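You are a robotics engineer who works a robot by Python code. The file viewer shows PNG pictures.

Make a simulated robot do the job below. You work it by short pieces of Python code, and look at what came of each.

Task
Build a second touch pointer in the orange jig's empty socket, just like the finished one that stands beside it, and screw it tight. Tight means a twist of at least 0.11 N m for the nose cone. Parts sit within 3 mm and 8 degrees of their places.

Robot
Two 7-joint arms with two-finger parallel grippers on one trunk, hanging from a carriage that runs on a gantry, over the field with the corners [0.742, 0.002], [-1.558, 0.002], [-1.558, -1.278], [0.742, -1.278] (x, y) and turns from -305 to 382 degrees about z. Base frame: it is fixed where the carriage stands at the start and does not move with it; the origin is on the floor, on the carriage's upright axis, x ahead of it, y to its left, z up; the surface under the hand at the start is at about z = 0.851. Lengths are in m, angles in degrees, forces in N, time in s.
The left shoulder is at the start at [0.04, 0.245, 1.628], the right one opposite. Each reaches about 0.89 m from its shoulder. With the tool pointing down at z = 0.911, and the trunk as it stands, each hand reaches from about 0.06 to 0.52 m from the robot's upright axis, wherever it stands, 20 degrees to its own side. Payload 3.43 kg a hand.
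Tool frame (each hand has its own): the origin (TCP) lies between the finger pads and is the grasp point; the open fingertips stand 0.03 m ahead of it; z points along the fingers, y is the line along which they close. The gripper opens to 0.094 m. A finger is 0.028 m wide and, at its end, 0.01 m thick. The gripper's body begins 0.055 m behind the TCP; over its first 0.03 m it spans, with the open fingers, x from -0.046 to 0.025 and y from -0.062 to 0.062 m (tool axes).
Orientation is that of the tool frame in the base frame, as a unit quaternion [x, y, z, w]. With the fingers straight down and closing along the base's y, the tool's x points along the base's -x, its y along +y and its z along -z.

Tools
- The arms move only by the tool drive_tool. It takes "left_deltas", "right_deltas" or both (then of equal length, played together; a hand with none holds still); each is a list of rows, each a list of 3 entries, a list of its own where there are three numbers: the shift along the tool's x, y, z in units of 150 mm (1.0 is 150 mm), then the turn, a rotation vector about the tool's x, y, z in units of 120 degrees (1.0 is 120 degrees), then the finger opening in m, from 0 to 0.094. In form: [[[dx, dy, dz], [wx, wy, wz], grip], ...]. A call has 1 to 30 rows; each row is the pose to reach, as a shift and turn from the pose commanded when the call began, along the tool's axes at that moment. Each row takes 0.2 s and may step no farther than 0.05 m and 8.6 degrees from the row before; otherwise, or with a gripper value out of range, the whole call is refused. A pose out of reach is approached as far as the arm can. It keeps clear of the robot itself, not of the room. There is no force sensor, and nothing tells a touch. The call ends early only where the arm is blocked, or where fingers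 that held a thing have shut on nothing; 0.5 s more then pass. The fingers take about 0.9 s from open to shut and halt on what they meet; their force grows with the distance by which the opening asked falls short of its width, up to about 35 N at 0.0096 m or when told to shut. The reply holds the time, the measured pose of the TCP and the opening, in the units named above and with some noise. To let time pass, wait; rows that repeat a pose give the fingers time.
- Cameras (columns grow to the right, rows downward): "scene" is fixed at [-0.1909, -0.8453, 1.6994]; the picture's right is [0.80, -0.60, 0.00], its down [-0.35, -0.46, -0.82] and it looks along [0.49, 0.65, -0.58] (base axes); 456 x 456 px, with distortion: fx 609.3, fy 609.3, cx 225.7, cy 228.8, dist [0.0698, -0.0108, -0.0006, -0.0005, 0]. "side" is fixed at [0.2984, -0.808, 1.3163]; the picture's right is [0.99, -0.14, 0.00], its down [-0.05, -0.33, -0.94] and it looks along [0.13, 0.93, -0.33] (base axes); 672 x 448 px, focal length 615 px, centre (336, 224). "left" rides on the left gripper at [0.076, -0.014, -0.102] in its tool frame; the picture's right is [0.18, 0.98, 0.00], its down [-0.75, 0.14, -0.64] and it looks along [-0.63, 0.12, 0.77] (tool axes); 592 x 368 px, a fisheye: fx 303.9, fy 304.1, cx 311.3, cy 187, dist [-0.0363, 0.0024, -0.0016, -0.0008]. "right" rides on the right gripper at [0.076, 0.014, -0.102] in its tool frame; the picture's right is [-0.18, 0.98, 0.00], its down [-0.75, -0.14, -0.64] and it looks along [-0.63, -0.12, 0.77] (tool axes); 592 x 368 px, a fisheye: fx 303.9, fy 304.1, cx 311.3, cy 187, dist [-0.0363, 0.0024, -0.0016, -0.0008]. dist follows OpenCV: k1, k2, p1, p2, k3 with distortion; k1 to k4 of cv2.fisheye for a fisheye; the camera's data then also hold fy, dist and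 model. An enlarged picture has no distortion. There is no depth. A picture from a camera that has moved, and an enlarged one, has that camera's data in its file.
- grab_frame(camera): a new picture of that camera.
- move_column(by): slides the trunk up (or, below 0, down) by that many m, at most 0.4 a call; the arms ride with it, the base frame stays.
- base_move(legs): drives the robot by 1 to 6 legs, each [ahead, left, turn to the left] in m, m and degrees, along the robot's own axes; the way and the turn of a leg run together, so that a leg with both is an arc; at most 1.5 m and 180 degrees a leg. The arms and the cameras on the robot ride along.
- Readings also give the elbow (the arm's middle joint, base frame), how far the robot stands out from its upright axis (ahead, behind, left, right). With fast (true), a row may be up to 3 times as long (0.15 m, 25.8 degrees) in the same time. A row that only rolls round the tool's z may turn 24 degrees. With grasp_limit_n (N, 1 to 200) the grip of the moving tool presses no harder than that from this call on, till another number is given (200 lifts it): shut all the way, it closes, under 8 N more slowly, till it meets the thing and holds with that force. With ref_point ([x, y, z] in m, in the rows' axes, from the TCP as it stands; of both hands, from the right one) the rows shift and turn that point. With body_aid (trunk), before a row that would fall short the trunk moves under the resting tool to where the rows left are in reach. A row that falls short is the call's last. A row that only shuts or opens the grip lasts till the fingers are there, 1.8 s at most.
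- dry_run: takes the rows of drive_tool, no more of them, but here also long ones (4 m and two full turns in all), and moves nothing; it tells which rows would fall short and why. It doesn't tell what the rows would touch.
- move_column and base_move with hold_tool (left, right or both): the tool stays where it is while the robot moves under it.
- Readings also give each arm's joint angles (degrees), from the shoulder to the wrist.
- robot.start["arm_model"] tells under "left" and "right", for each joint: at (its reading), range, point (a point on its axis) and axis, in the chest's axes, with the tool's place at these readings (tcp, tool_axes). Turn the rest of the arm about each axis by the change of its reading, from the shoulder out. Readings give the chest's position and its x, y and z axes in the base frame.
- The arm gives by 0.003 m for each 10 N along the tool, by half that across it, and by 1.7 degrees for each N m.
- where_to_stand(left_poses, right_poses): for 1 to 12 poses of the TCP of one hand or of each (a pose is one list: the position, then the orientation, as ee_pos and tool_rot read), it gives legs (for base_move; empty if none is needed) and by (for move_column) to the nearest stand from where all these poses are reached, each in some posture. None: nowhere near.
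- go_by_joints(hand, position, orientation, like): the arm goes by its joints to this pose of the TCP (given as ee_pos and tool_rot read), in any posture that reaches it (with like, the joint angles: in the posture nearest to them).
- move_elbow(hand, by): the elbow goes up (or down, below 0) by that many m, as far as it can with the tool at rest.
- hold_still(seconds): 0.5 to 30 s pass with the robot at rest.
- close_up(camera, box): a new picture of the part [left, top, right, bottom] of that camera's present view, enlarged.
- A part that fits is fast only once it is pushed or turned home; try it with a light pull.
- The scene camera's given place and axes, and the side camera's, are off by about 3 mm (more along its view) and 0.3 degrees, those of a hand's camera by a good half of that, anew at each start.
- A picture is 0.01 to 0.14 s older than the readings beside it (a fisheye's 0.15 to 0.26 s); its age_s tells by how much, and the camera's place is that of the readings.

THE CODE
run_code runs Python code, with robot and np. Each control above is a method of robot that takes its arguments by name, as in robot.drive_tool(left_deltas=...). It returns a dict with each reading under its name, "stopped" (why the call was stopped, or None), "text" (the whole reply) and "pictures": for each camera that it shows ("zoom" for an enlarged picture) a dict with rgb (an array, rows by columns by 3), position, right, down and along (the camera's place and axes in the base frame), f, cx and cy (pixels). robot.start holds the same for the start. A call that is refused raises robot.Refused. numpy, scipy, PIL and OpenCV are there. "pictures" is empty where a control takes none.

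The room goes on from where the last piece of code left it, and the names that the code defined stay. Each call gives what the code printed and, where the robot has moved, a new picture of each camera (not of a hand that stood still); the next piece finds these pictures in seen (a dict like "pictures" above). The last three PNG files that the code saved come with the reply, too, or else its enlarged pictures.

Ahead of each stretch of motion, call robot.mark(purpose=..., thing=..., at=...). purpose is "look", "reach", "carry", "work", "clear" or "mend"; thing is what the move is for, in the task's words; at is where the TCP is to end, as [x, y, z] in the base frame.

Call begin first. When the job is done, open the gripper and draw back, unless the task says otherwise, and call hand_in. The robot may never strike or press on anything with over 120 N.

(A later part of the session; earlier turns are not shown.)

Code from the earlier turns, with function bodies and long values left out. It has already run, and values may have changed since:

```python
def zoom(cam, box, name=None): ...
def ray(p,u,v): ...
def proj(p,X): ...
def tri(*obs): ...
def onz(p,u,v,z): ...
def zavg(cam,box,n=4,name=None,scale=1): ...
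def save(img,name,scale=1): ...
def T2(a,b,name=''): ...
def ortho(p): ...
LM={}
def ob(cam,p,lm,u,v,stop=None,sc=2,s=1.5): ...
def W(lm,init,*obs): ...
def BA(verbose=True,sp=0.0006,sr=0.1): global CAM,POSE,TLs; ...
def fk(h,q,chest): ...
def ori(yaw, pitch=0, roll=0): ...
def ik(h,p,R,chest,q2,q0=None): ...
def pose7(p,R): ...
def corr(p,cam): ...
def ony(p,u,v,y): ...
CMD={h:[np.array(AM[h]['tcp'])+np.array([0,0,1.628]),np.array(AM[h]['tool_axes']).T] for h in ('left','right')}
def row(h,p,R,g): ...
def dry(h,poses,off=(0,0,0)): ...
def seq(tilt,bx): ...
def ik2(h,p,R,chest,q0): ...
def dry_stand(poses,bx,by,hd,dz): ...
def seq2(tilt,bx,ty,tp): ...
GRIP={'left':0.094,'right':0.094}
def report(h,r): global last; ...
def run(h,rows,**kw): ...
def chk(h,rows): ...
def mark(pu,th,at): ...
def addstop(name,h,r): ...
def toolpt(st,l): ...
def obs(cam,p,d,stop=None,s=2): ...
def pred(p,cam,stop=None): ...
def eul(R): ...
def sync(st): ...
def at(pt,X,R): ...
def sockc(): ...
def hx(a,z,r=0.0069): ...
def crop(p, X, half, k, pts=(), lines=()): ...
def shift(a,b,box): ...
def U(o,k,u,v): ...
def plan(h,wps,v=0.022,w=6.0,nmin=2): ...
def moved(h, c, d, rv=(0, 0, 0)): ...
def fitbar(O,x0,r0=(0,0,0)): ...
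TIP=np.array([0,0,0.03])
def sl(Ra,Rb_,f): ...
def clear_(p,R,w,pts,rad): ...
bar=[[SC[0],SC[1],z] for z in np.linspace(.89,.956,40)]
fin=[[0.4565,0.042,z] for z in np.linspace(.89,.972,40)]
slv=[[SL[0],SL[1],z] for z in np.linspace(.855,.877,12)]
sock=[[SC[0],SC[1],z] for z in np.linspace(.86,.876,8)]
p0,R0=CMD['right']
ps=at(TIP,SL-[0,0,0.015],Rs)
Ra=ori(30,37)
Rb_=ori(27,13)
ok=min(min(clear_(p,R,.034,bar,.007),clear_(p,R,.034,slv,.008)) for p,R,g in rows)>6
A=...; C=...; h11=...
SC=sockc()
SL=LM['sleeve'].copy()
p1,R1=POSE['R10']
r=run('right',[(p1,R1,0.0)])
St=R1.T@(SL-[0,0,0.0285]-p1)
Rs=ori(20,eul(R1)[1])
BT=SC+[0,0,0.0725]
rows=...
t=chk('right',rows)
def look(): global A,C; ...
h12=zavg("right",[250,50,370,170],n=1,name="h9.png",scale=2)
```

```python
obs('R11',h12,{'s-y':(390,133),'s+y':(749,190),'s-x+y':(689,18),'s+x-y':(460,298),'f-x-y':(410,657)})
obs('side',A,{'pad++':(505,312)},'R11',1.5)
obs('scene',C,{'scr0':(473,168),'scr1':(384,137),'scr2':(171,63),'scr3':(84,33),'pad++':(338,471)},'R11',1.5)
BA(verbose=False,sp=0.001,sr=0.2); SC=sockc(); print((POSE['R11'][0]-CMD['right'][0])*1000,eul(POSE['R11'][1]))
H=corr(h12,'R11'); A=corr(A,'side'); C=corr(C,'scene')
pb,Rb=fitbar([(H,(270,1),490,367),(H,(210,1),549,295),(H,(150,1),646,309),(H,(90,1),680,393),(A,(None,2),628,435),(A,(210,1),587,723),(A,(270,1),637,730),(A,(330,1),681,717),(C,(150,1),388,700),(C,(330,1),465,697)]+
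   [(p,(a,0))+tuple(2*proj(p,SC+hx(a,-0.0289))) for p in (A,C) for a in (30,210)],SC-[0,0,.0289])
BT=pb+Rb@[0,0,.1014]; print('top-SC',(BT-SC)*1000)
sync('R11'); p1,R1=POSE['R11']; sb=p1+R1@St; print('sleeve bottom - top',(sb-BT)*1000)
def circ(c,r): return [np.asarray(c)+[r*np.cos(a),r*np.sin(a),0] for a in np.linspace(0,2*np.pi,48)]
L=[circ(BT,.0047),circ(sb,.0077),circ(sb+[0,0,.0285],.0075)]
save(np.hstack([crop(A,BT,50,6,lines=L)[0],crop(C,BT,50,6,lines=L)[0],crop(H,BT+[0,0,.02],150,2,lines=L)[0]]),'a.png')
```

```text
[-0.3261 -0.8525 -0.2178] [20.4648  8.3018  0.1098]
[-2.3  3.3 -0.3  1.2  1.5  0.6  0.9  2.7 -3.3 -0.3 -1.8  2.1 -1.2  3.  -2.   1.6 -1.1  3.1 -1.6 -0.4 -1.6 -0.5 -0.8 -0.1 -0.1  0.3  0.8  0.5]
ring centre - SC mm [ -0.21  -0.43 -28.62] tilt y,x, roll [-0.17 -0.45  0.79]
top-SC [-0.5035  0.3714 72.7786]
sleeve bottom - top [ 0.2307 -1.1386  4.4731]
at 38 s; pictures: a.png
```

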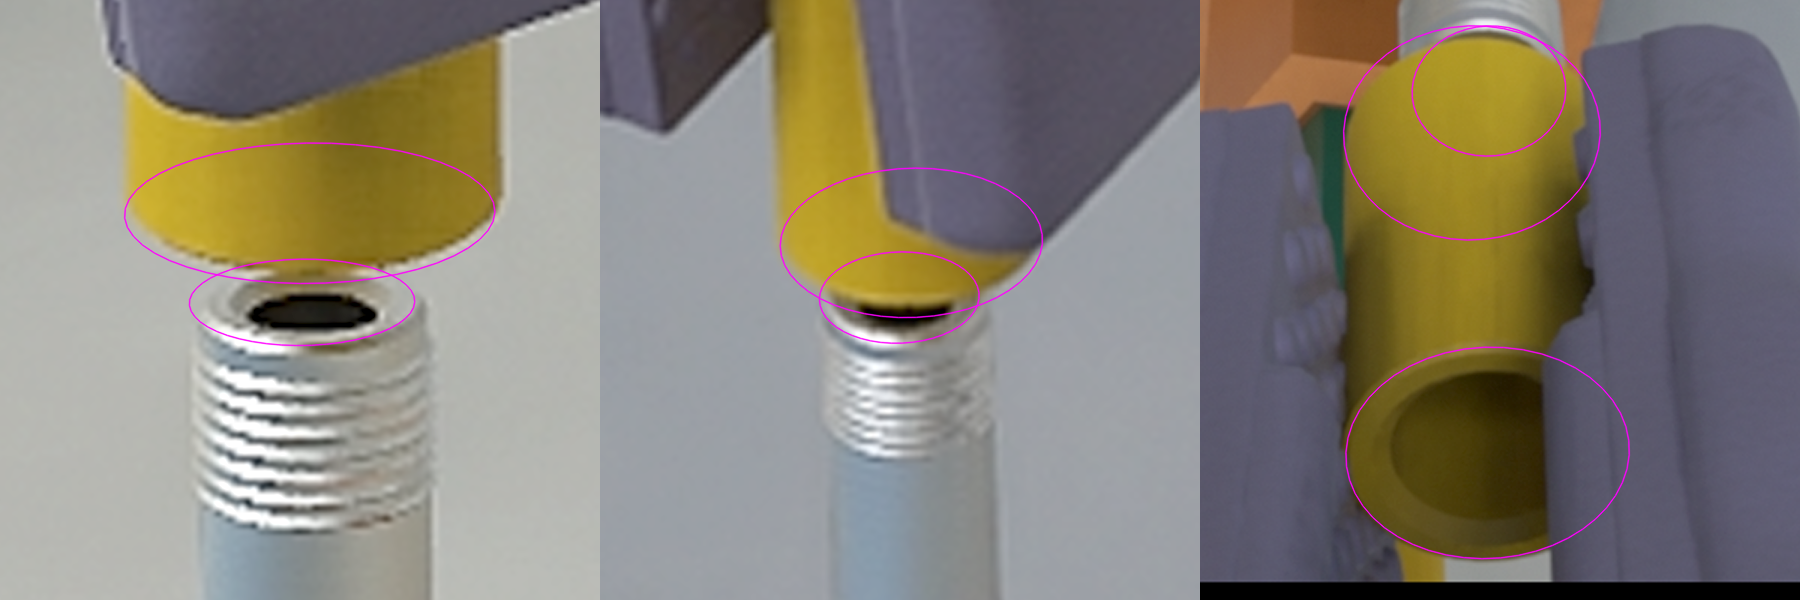

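```python
rows=plan('right',[moved('right',sb,[0.0001,0.0006,-0.003])+(None,1.5),moved('right',sb,[0.0001,0.0006,-0.012])],v=0.003)
r=run('right',rows); look()
h13=zavg("right",[250,50,370,170],n=1,name="h9.png",scale=1); print(shift(h12,h13,(240,440,325,575)))
```

```text
t 39.8 stop None pos [0.3922 0.0412 0.9961] err mm [-0.8  0.6 -0.8] deg [-0.11  0.11 -0.04] w 0.0144 q [1.0, 13.8, -75.4, 90.5, 7.5, -72.6, 48.2] chest [0.2118, -0.0011, 1.6291]
[0.1238 0.0583]
at 40 s; pictures: scene, right, side, A.png, C.png, h9.png
```

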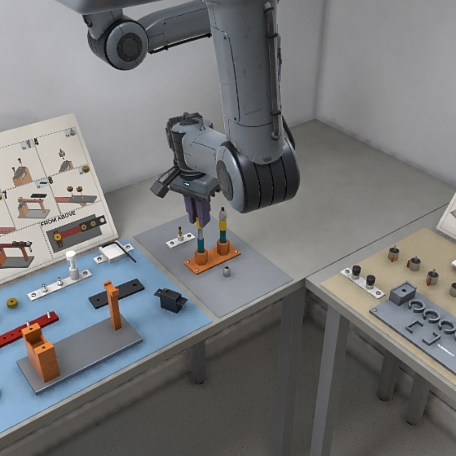

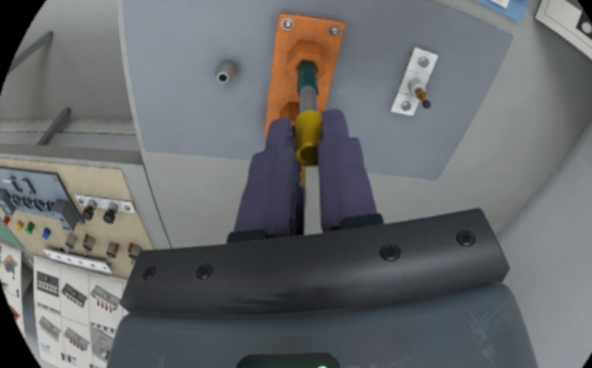

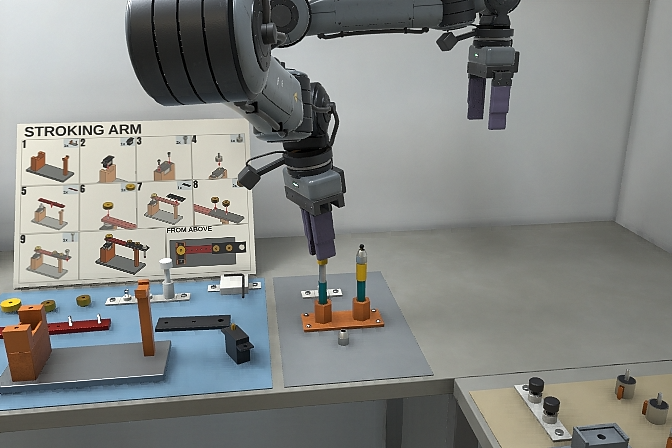

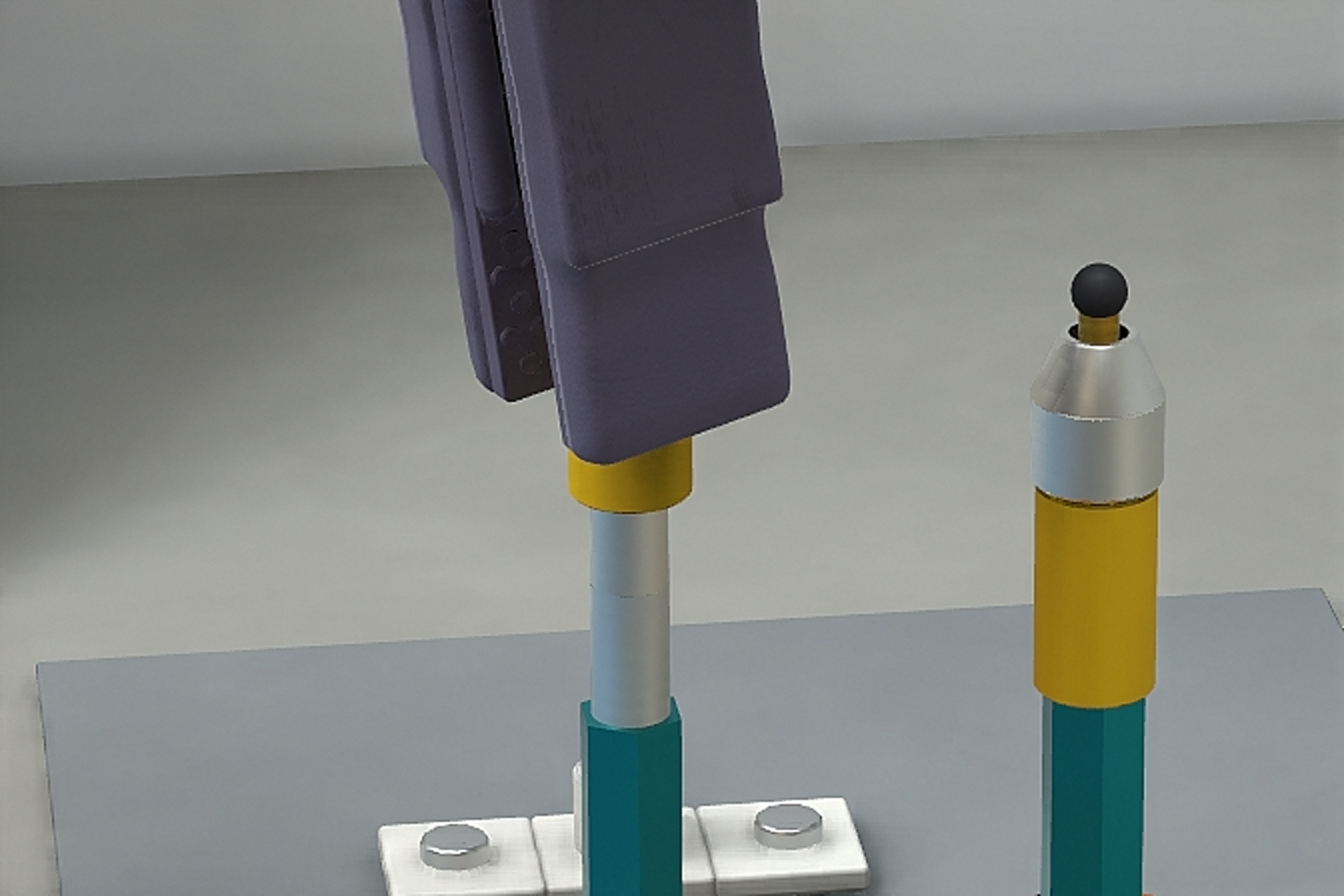

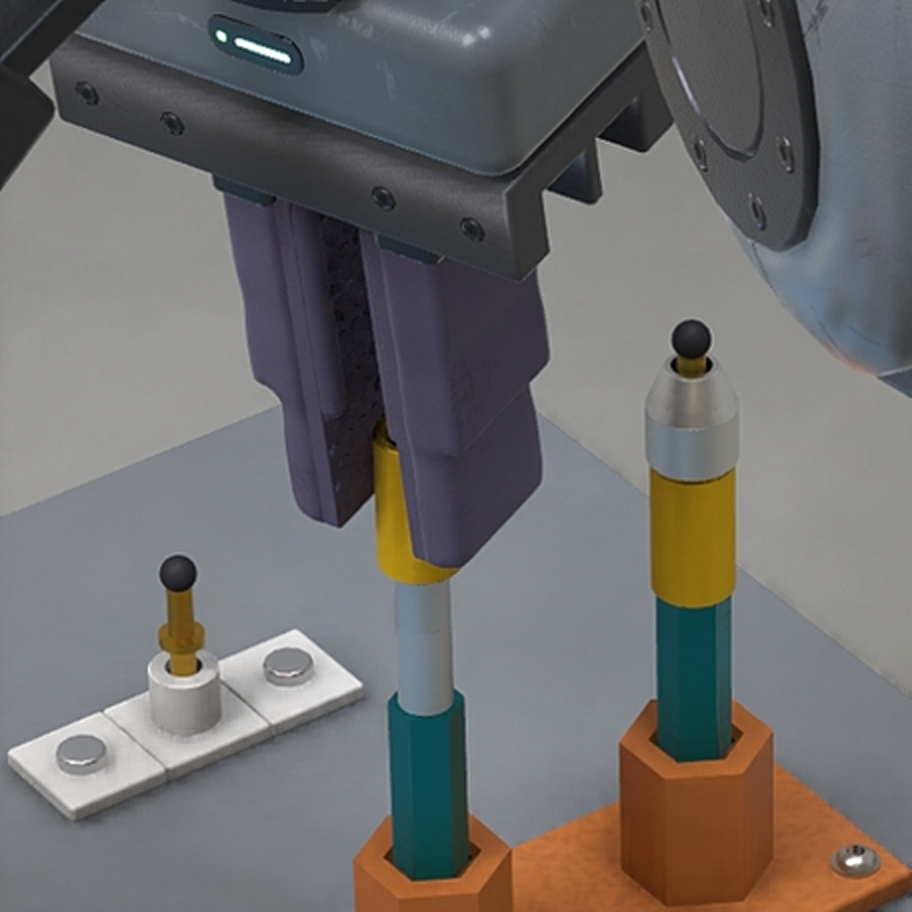

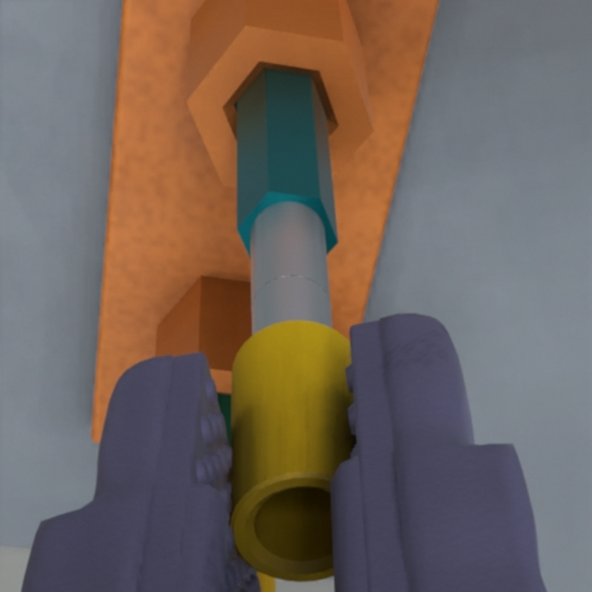

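```python
rows=plan('right',[moved('right',sb,[0,0,-0.0312])],v=0.006)
r=run('right',rows); addstop('R12','right',last); look()
h13=zavg("right",[250,50,370,170],n=1,name="h9.png",scale=2); pred(h13,'R12'); pred(C,'scene','R12')
```

```text
t 41.7 stop None pos [0.3938 0.0417 0.9656] err mm [ 0.8  1.1 -0.1] deg [ 0.01  0.13 -0.15] w 0.0144 q [0.9, 12.0, -75.1, 84.0, 7.3, -67.6, 48.2] chest [0.2118, -0.0011, 1.6291]
{'pl+-': (155, 1075), 'sc+-': (235, 1051), 'sc++': (601, 1091), 's-y': (353, 405), 's-x-y': (483, 245), 's+x-y': (436, 579), 's+y': (771, 462), 's-x+y': (700, 277), 's+x+y': (634, 609), 'sb-y': (366, 204), 'sb+x-y': (445, 369), 'sb-x-y': (484, 52), 'f-y': (279, 1060), 'f-x-y': (381, 956), 'sb-x+y': (679, 84)}
{'pad--': (504, 601), 'pad-+': (433, 575), 'pad+-': (422, 694), 'pad++': (347, 666), 'scr0': (477, 383), 'scr1': (391, 351), 'scr2': (182, 275), 'scr3': (98, 244), 'fs+': (466, 366), 'fs-': (515, 315)}
at 42 s; pictures: scene, right, side, A.png, C.png, h9.png
```

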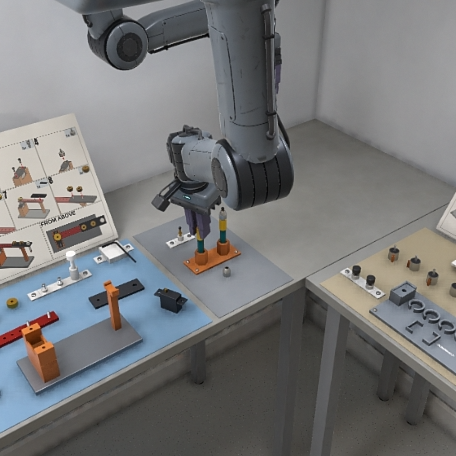

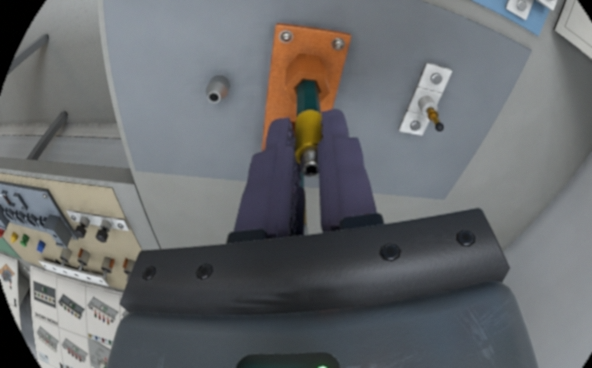

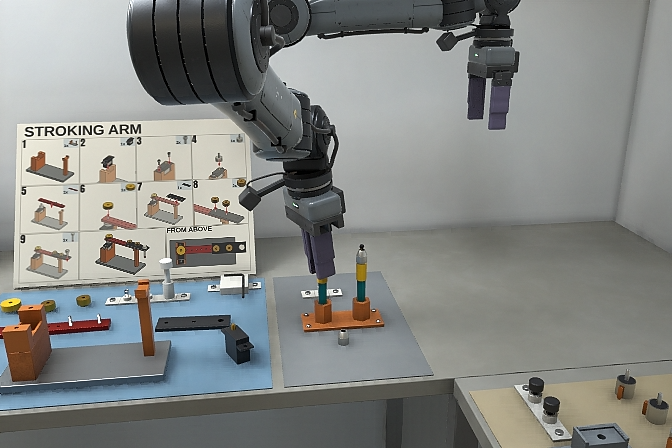

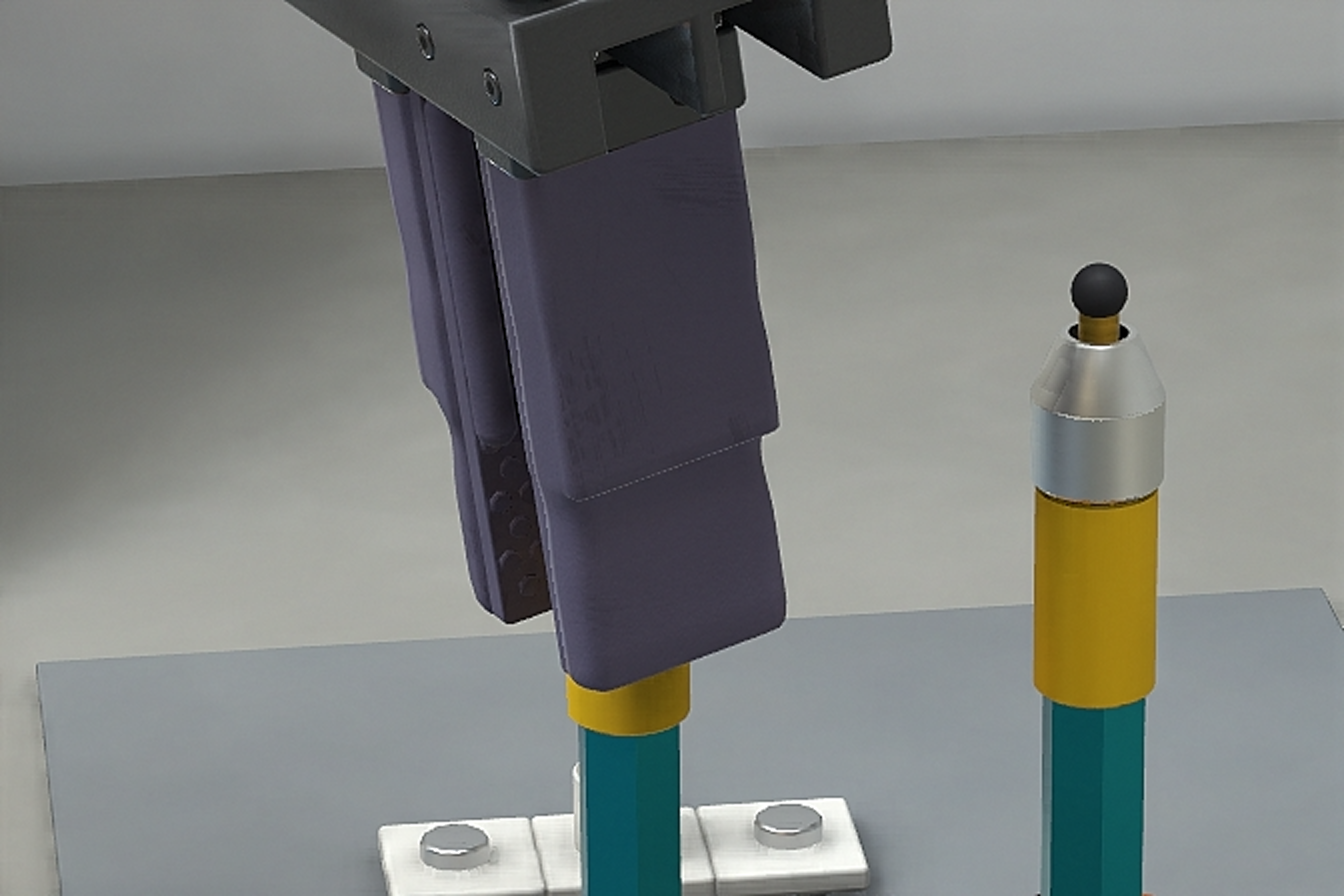

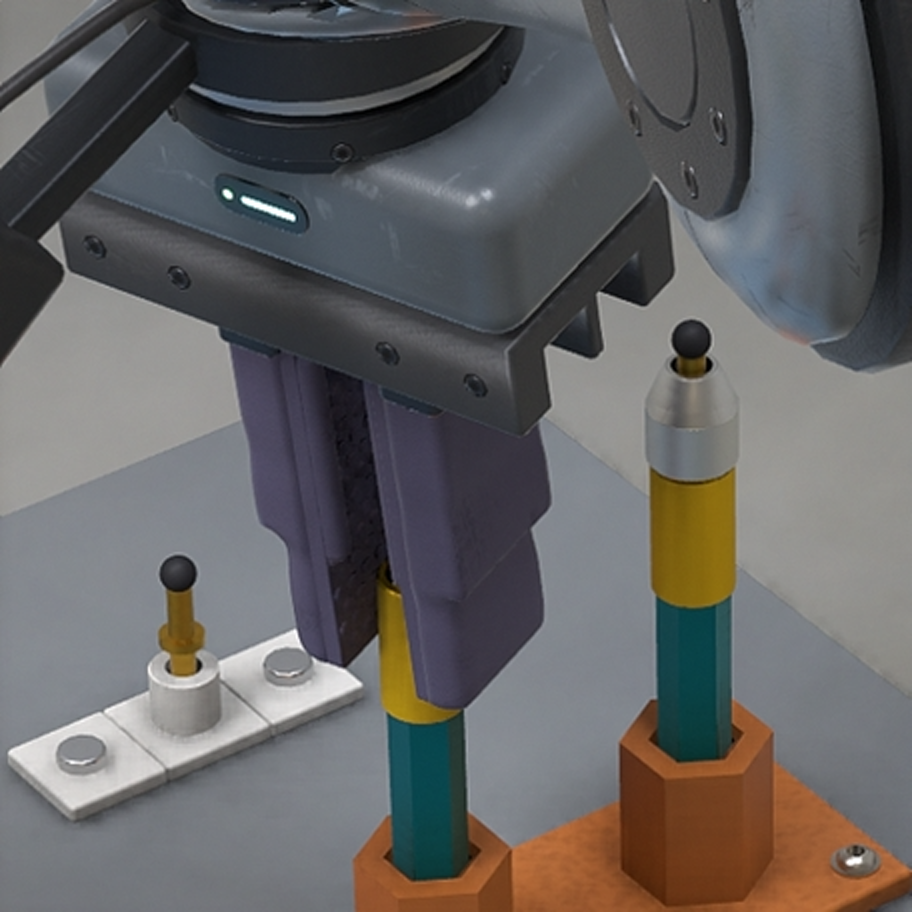

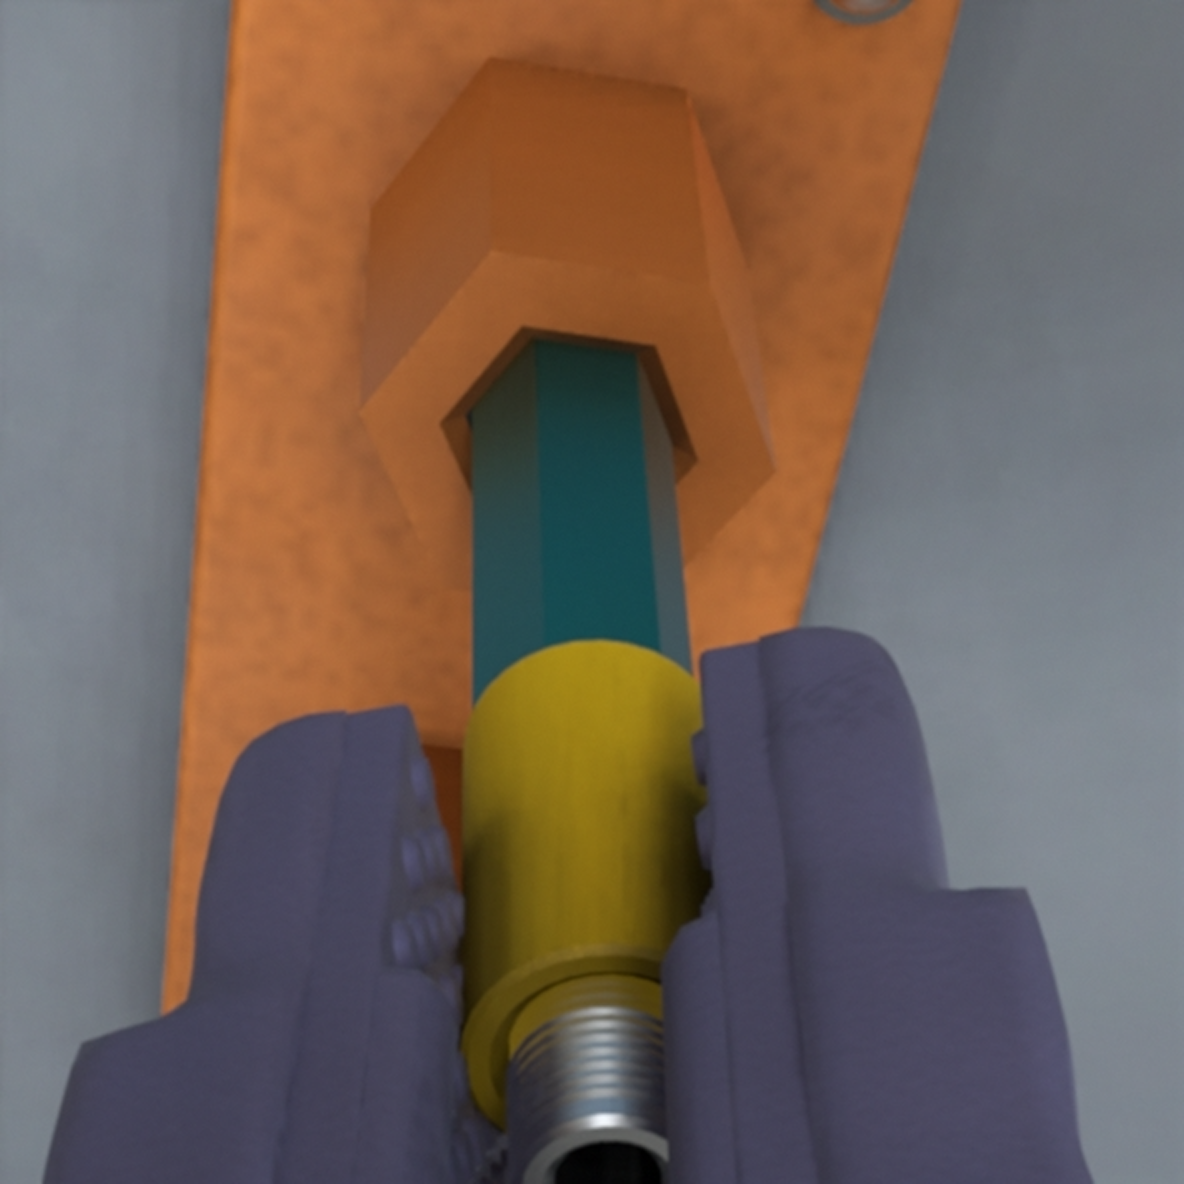

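```python
obs('R12',h13,{'s-y':(360,413),'s+y':(777,470),'s-x-y':(490,251),'s-x+y':(707,284),'sb-x-y':(491,58),'sb-x+y':(686,91),'sb-y':(373,211)})
obs('scene',C,{'scr0':(475,385),'scr1':(387,353),'scr2':(179,277),'scr3':(95,246)},'R12',1.5)
obs('side',A,{'scr0':(492,87),'scr1':(426,41),'pad++':(509,623)},'R12',1.5)
BA(verbose=False,sp=0.001,sr=0.2); SC=sockc(); print((POSE['R12'][0]-CMD['right'][0])*1000,eul(POSE['R12'][1]))
A=corr(A,'side'); print('sleeve bottoms',ony(A,629/2,736/2,SC[1]-.0077),ony(A,1094/2,708/2,SC[1]-.0077))
h14=zavg("right",[390,65,470,145],n=1,name="h9.png",scale=2); pred(h14,'R12')
FL=LM['ballT']-[0,0,0.018]
for yw,pt in ((20,8),(30,10),(30,15),(40,12),(40,15),(30,20),(45,20)):
    R=ori(yw,pt); print(yw,pt,dry('right',[(CMD['right'][0]+[0,0,.035],CMD['right'][1]),(at(TIP,FL+[0,-.01,.07],R),R),(at(TIP,FL,R),R),(at(TIP,FL+[0,.008,-.008],R),R)])[:110])
```

```text
[0.0692 0.5933 0.2571] [20.319   8.3024  0.1262]
sleeve bottoms [0.3955 0.0345 0.9229] [0.4548 0.0345 0.9229]
{'ballT': (633, 912), 'holder': (515, 711)}
20 8 right hand would fall short: row 3, 4 (row 3: the arm would meet the robot's body; short by 0.024 m and 0.0 de
30 10 right hand would fall short: row 3, 4 (row 3: the arm would meet the robot's body; short by 0.012 m and 0.0 de
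30 15 right hand would fall short: row 4 (row 4: the arm would meet the robot's body; short by 0.011 m and 0.0 degre
40 12 right hand would fall short: row 4 (row 4: the arm would meet the robot's body; short by 0.011 m and 0.0 degre
40 15 right hand would fall short: row 4 (row 4: the arm would meet the robot's body; short by 0.004 m and 0.0 degre
30 20 right hand would fall short: row 4 (row 4: the arm would meet the robot's body; short by 0.007 m and 0.0 degre
45 20 every row is in reach
at 42 s; pictures: scene, side, h9.png
```

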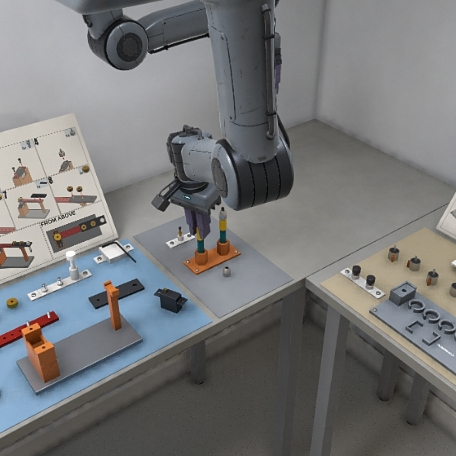

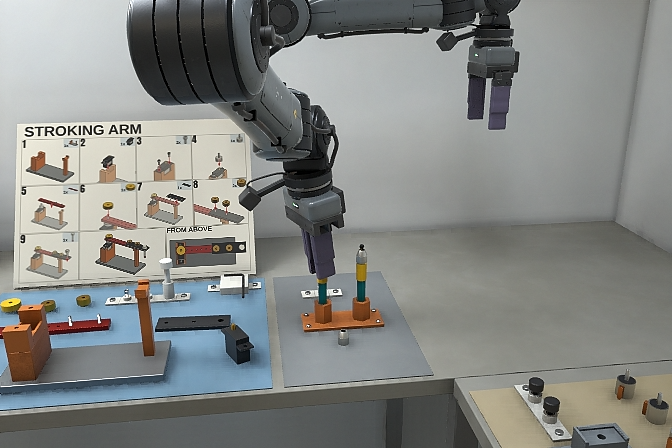

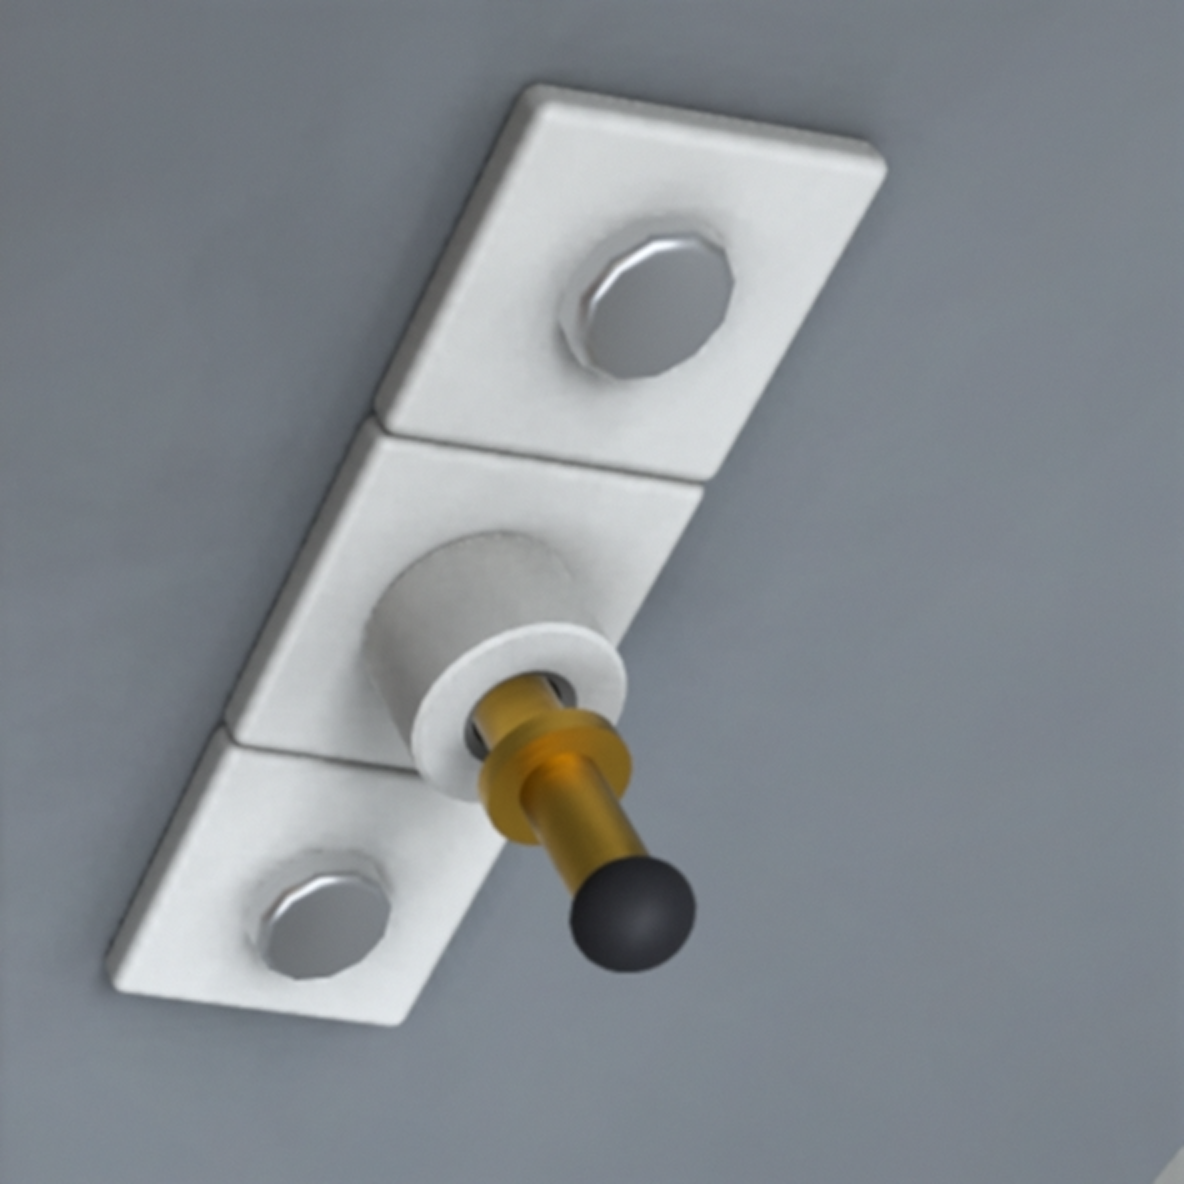

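```python
obs('R12',h14,{'ballT':(633,914),'holder':(520,714)},s=3)
W('riv-',[.383,.1415,.8575],('side',A,455,841),('scene',C,81,751),('R12',h14,660,309)); W('riv+',[.431,.1415,.8575],('side',A,789,820),('scene',C,289,663),('R12',h14,326,927))
BA(verbose=False,sp=0.001,sr=0.2); SC=sockc(); sync('R12'); print(LM['ballT'],LM['holder'])
FL=np.append((LM['ballT'][:2]+LM['holder'][:2])/2,LM['ballT'][2]-0.0178)
Rt=ori(36,15); pt_=at(TIP,FL,Rt); p0,R0=CMD['right']
GRIP['right']=0.032
Rm=ori(32,13)
rows=plan('right',[(p0+[0,0.001,0.032],R0,None,1.8),(at(TIP,[0.402,0.095,0.966],Rm),Rm),(at(TIP,FL+[0,-0.001,0.035],Rt),Rt,0.026),(pt_,Rt,0.026,2)])
tipp=[[FL[0],FL[1],z] for z in np.linspace(.872,.89,10)]
cl=[(clear_(p,R,g,bar,.008),clear_(p,R,g,fin,.0085),clear_(p,R,g,tipp,.0043)) for p,R,g in rows]; print(cl)
t=chk('right',rows+[(pt_+[0,.002,-.002],Rt,.026)]); print(len(rows),t)
if np.min(cl)>5 and 'every row' in t:
    mark('clear','yellow sleeve seated on the barrel',p0)
    run('right',[(p0,R0,0.032)])
    mark('reach','brass tip with the black ball',pt_)
    run('right',rows); addstop('R13','right',last)
    A=corr(zavg("side",[265,232,377,307],n=1,name="A.png",scale=2),'side'); C=corr(zavg("scene",[140,185,216,261],n=1,name="C.png",scale=2),'scene')
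    h15=zavg("right",[245,70,375,200],n=1,name="h9.png",scale=2); pred(h15,'R13'); pred(A,'side','R13'); pred(C,'scene','R13')
```

```text
[0.4065 0.142  0.8898] [0.4065 0.142  0.8674]
[(7.4, 33.0, 82.6), (7.4, 33.0, 87.9), (7.6, 33.0, 95.2), (10.6, 32.8, 100.8), (4.4, 27.7, 95.1), (5.4, 29.7, 81.3), (24.0, 43.7, 73.0), (34.5, 53.6, 55.2), (43.4, 56.0, 32.6), (32.3, 51.7, 16.6), (25.6, 49.7, 9.2), (22.9, 49.6, 8.6), (21.9, 49.7, 8.7), (21.4, 49.8, 8.7), (21.1, 49.8, 8.7), (21.0, 49.8, 8.7), (21.0, 49.8, 8.7)]
17 every row is in reach
at 42 s; pictures: scene, side
```

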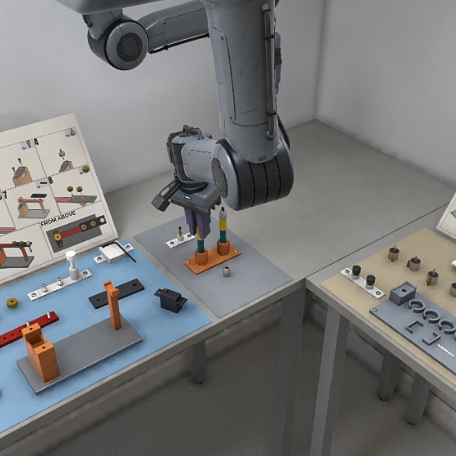

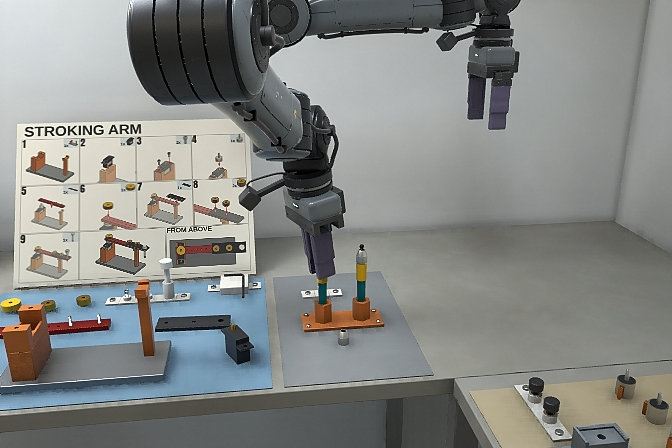

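```python
GRIP['right']=0.032
rows=plan('right',[(p0+[0,0.002,0.040],R0,None,1.6),(at(TIP,[0.402,0.095,0.972],Rm),Rm),(at(TIP,FL+[0,-0.001,0.035],Rt),Rt,0.026),(pt_,Rt,0.026,2)])
cl=[(clear_(p,R,g,bar,.008),clear_(p,R,g,fin,.0085),clear_(p,R,g,tipp,.0043)) for p,R,g in rows]; print(cl)
t=chk('right',rows+[(pt_+[0,.002,-.002],Rt,.026)]); print(len(rows),t)
if np.min(cl)>5 and 'every row' in t:
    mark('clear','yellow sleeve seated on the barrel',p0)
    run('right',[(p0,R0,0.032)])
    mark('reach','brass tip with the black ball',pt_)
    run('right',rows); addstop('R13','right',last)
    A=corr(zavg("side",[265,232,377,307],n=1,name="A.png",scale=2),'side'); C=corr(zavg("scene",[140,185,216,261],n=1,name="C.png",scale=2),'scene')
    h15=zavg("right",[245,70,375,200],n=1,name="h9.png",scale=2); pred(h15,'R13'); pred(A,'side','R13'); pred(C,'scene','R13')
```

```text
[(7.4, 33.0, 82.9), (7.4, 33.0, 88.7), (8.2, 32.9, 96.9), (14.1, 32.8, 104.8), (15.1, 32.0, 105.7), (8.2, 25.7, 93.4), (18.8, 38.1, 83.0), (32.3, 49.2, 70.5), (39.3, 58.7, 49.0), (40.3, 54.8, 27.6), (30.4, 51.0, 14.4), (24.7, 49.5, 8.6), (22.7, 49.7, 8.6), (21.8, 49.7, 8.7), (21.3, 49.8, 8.7), (21.1, 49.8, 8.7), (21.0, 49.8, 8.7), (21.0, 49.8, 8.7)]
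18 every row is in reach
t 42.5 stop None pos [0.3918 0.0419 0.9639] err mm [-1.3  0.6 -1.9] deg [ 0.06  0.12 -0.04] w 0.0324 q [0.9, 11.9, -75.1, 83.7, 7.3, -67.5, 48.2] chest [0.2118, -0.0011, 1.629]
t 46.2 stop None pos [0.3998 0.1382 0.8999] err mm [-0.4  0.8 -1.1] deg [-0.07  0.11 -0.04] w 0.0265 q [8.3, -6.8, -85.4, 50.4, 5.4, -48.2, 45.8] chest [0.2118, -0.0011, 1.629]
{'ballT': (600, 899), 'holder': (581, 611), 'riv-': (765, 208), 'riv+': (429, 751)}
{'pad--': (808, 604), 'pad-+': (677, 549), 'pad+-': (677, 707), 'pad++': (543, 646), 'scr0': (605, 235), 'scr1': (516, 199), 'scr2': (305, 116), 'scr3': (222, 83), 'fs+': (670, 250), 'fs-': (750, 196)}
{'pad--': (566, 551), 'pad-+': (433, 528), 'pad+-': (523, 657), 'pad++': (385, 632), 'scr0': (564, 398), 'scr1': (472, 382), 'scr2': (251, 343), 'scr3': (160, 327), 'fs+': (555, 377), 'fs-': (582, 318)}
at 46 s; pictures: scene, right, side, A.png, C.png, h9.png
```

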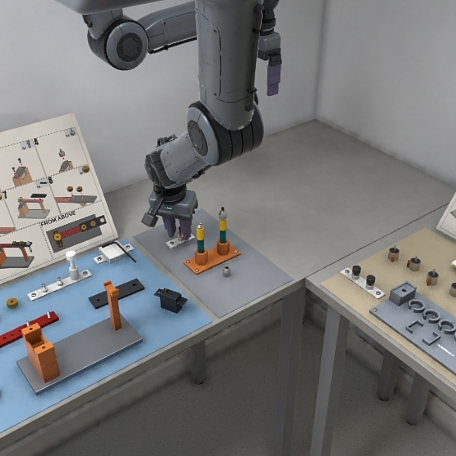

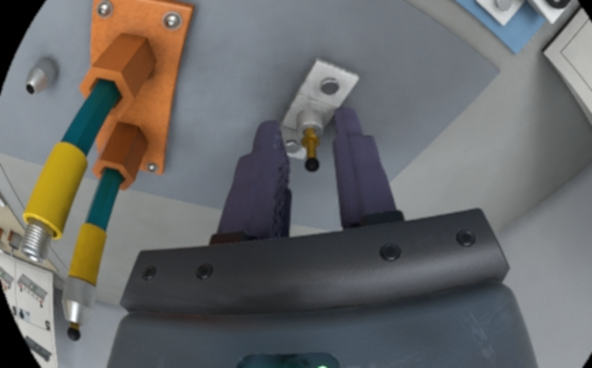

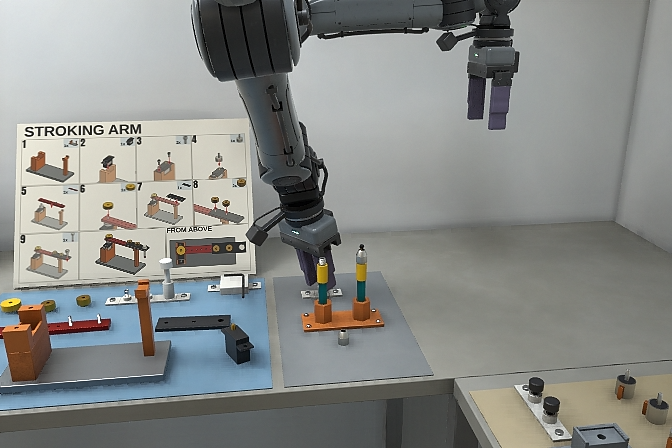

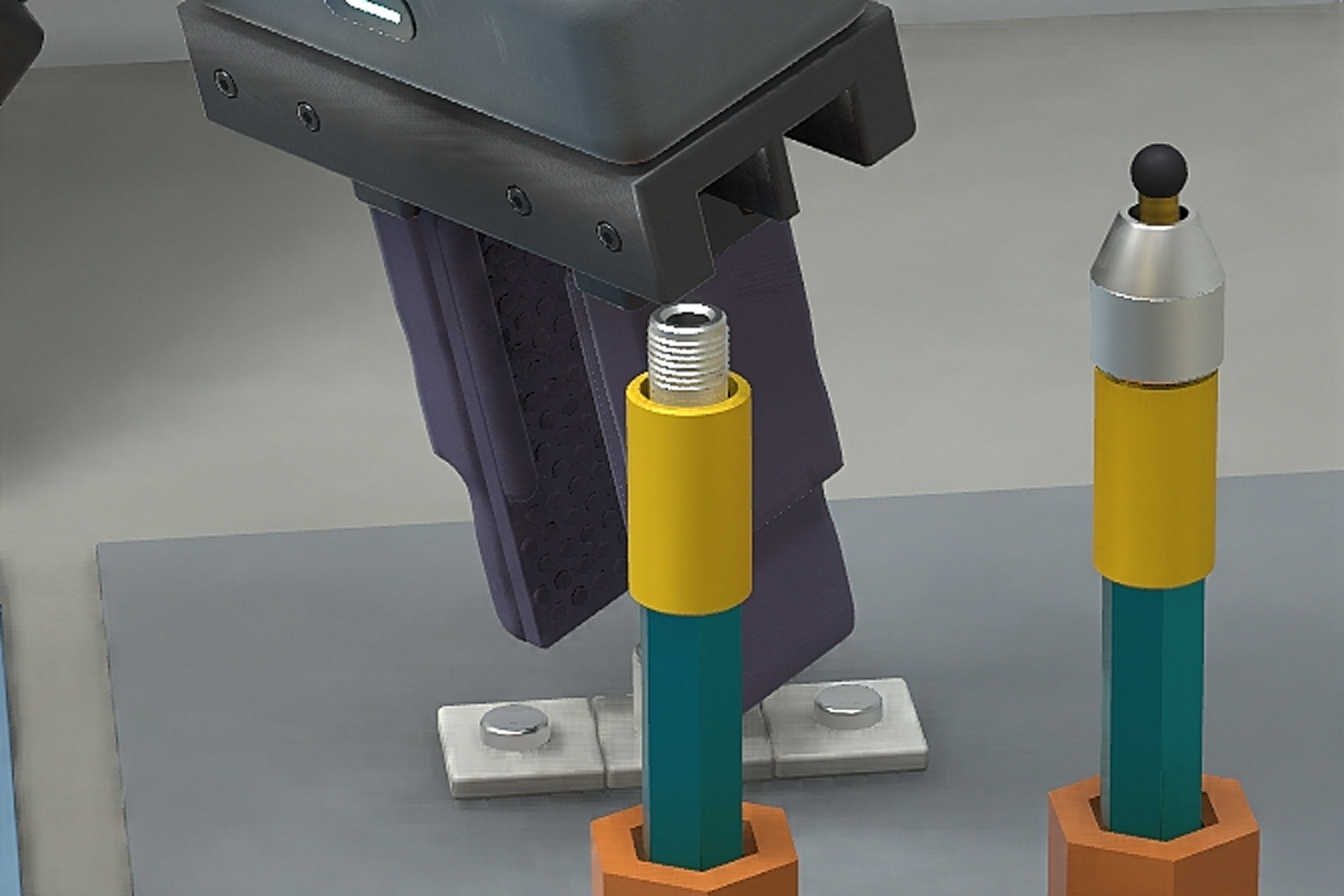

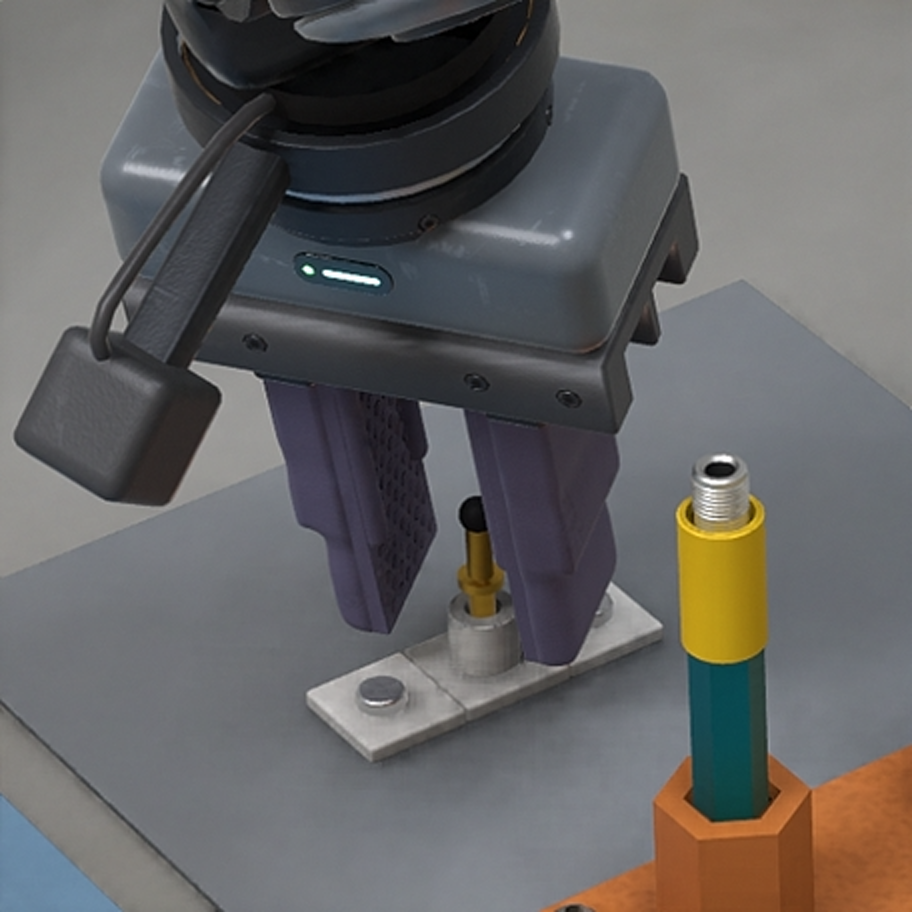

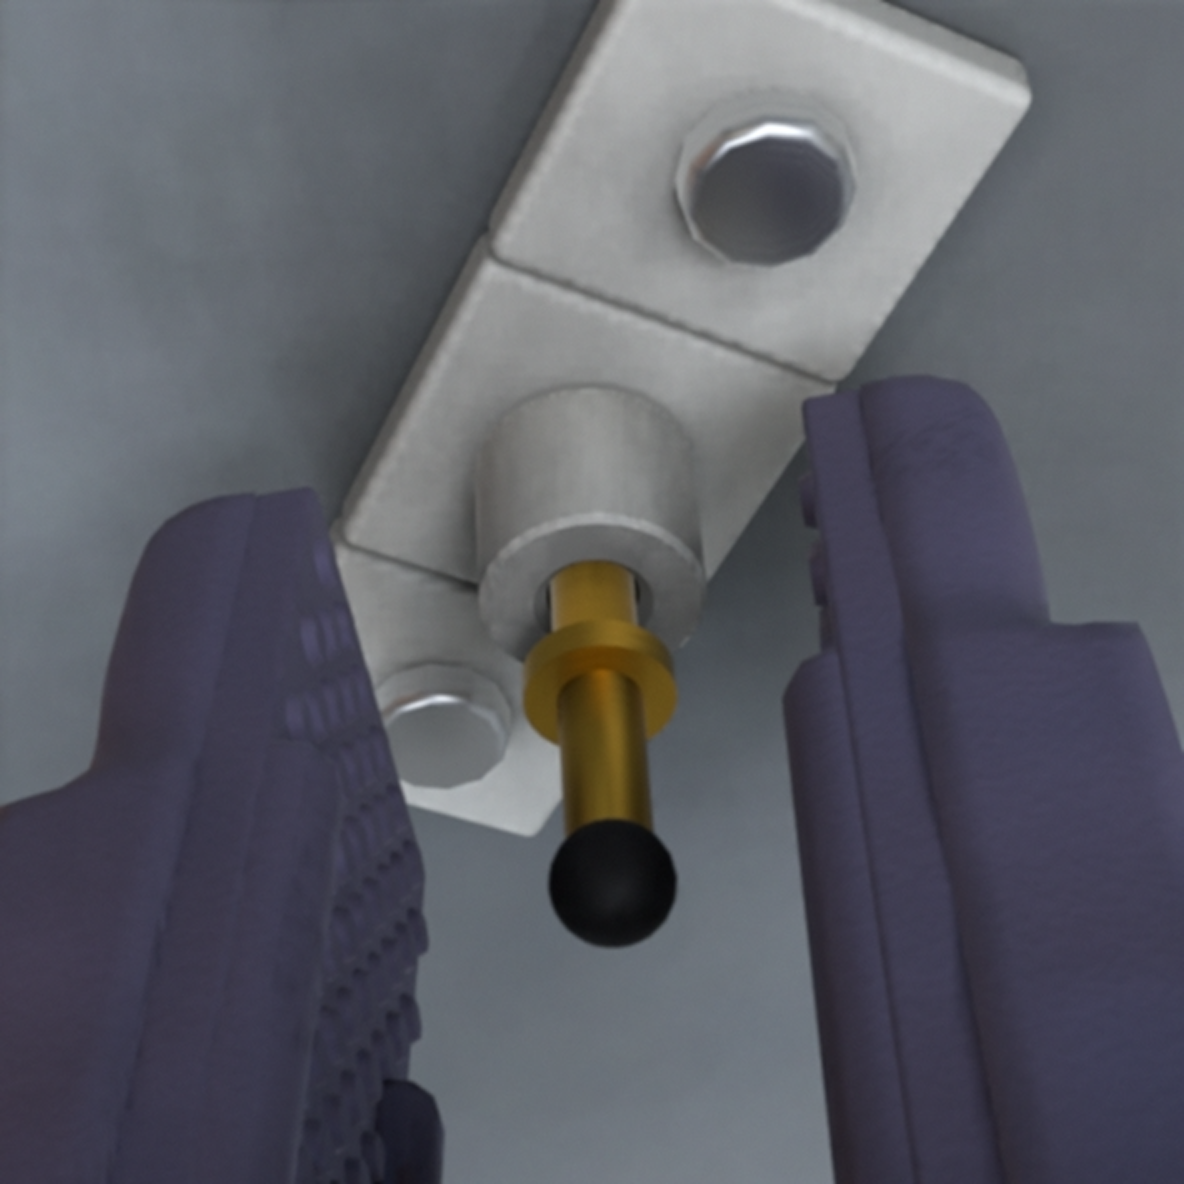

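```python
obs('R13',h15,{'ballT':(613,883),'holder':(592,598),'riv-':(768,194),'riv+':(440,739)},s=3)
obs('side',A,{'scr0':(608,236),'scr1':(518,200),'scr2':(308,117),'scr3':(225,84),'pad++':(544,647)},'R13',1.5)
obs('scene',C,{'scr0':(568,398),'scr1':(476,382),'scr2':(255,343),'pad++':(389,633),'pad-+':(438,528)},'R13',1.5)
BA(verbose=False,sp=0.001,sr=0.2); SC=sockc(); print((POSE['R13'][0]-CMD['right'][0])*1000,eul(POSE['R13'][1]))
sync('R13'); p1,R1=POSE['R13']; A=corr(A,'side'); C=corr(C,'scene'); H=corr(h15,'R13')
ft,e=tri((H,600.5/2,697/2),(corr(h14,'R12'),557/2,785/2)); print('flange top',ft,e,LM['ballT'],LM['holder'])
for X in (LM['ballT'],ft,ft-[0,0,.002],LM['holder']): print(R1.T@(X-p1)*1000)
BT,e=tri((A,688/2,316/2),(C,720/2,467/2)); print((BT-SC)*1000,e)
h16=zavg("right",[5,190,85,290],n=1,name="h9.png",scale=1)
```

```text
[ 0.0546  0.3451 -0.8215] [35.9001 15.0662  0.0301]
flange top [0.407  0.1425 0.8745] [np.float64(0.0), np.float64(0.0)] [0.4063 0.1421 0.8896] [0.4064 0.142  0.8673]
[-4.4302 -0.0697 12.159 ]
[-1.2582 -0.1171 26.8511]
[-0.7384 -0.1181 28.7824]
[ 1.3644 -0.1496 33.6782]
[-0.0529  0.1595 72.7725] [np.float64(0.0), np.float64(0.0)]
at 46 s; pictures: h9.png
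```

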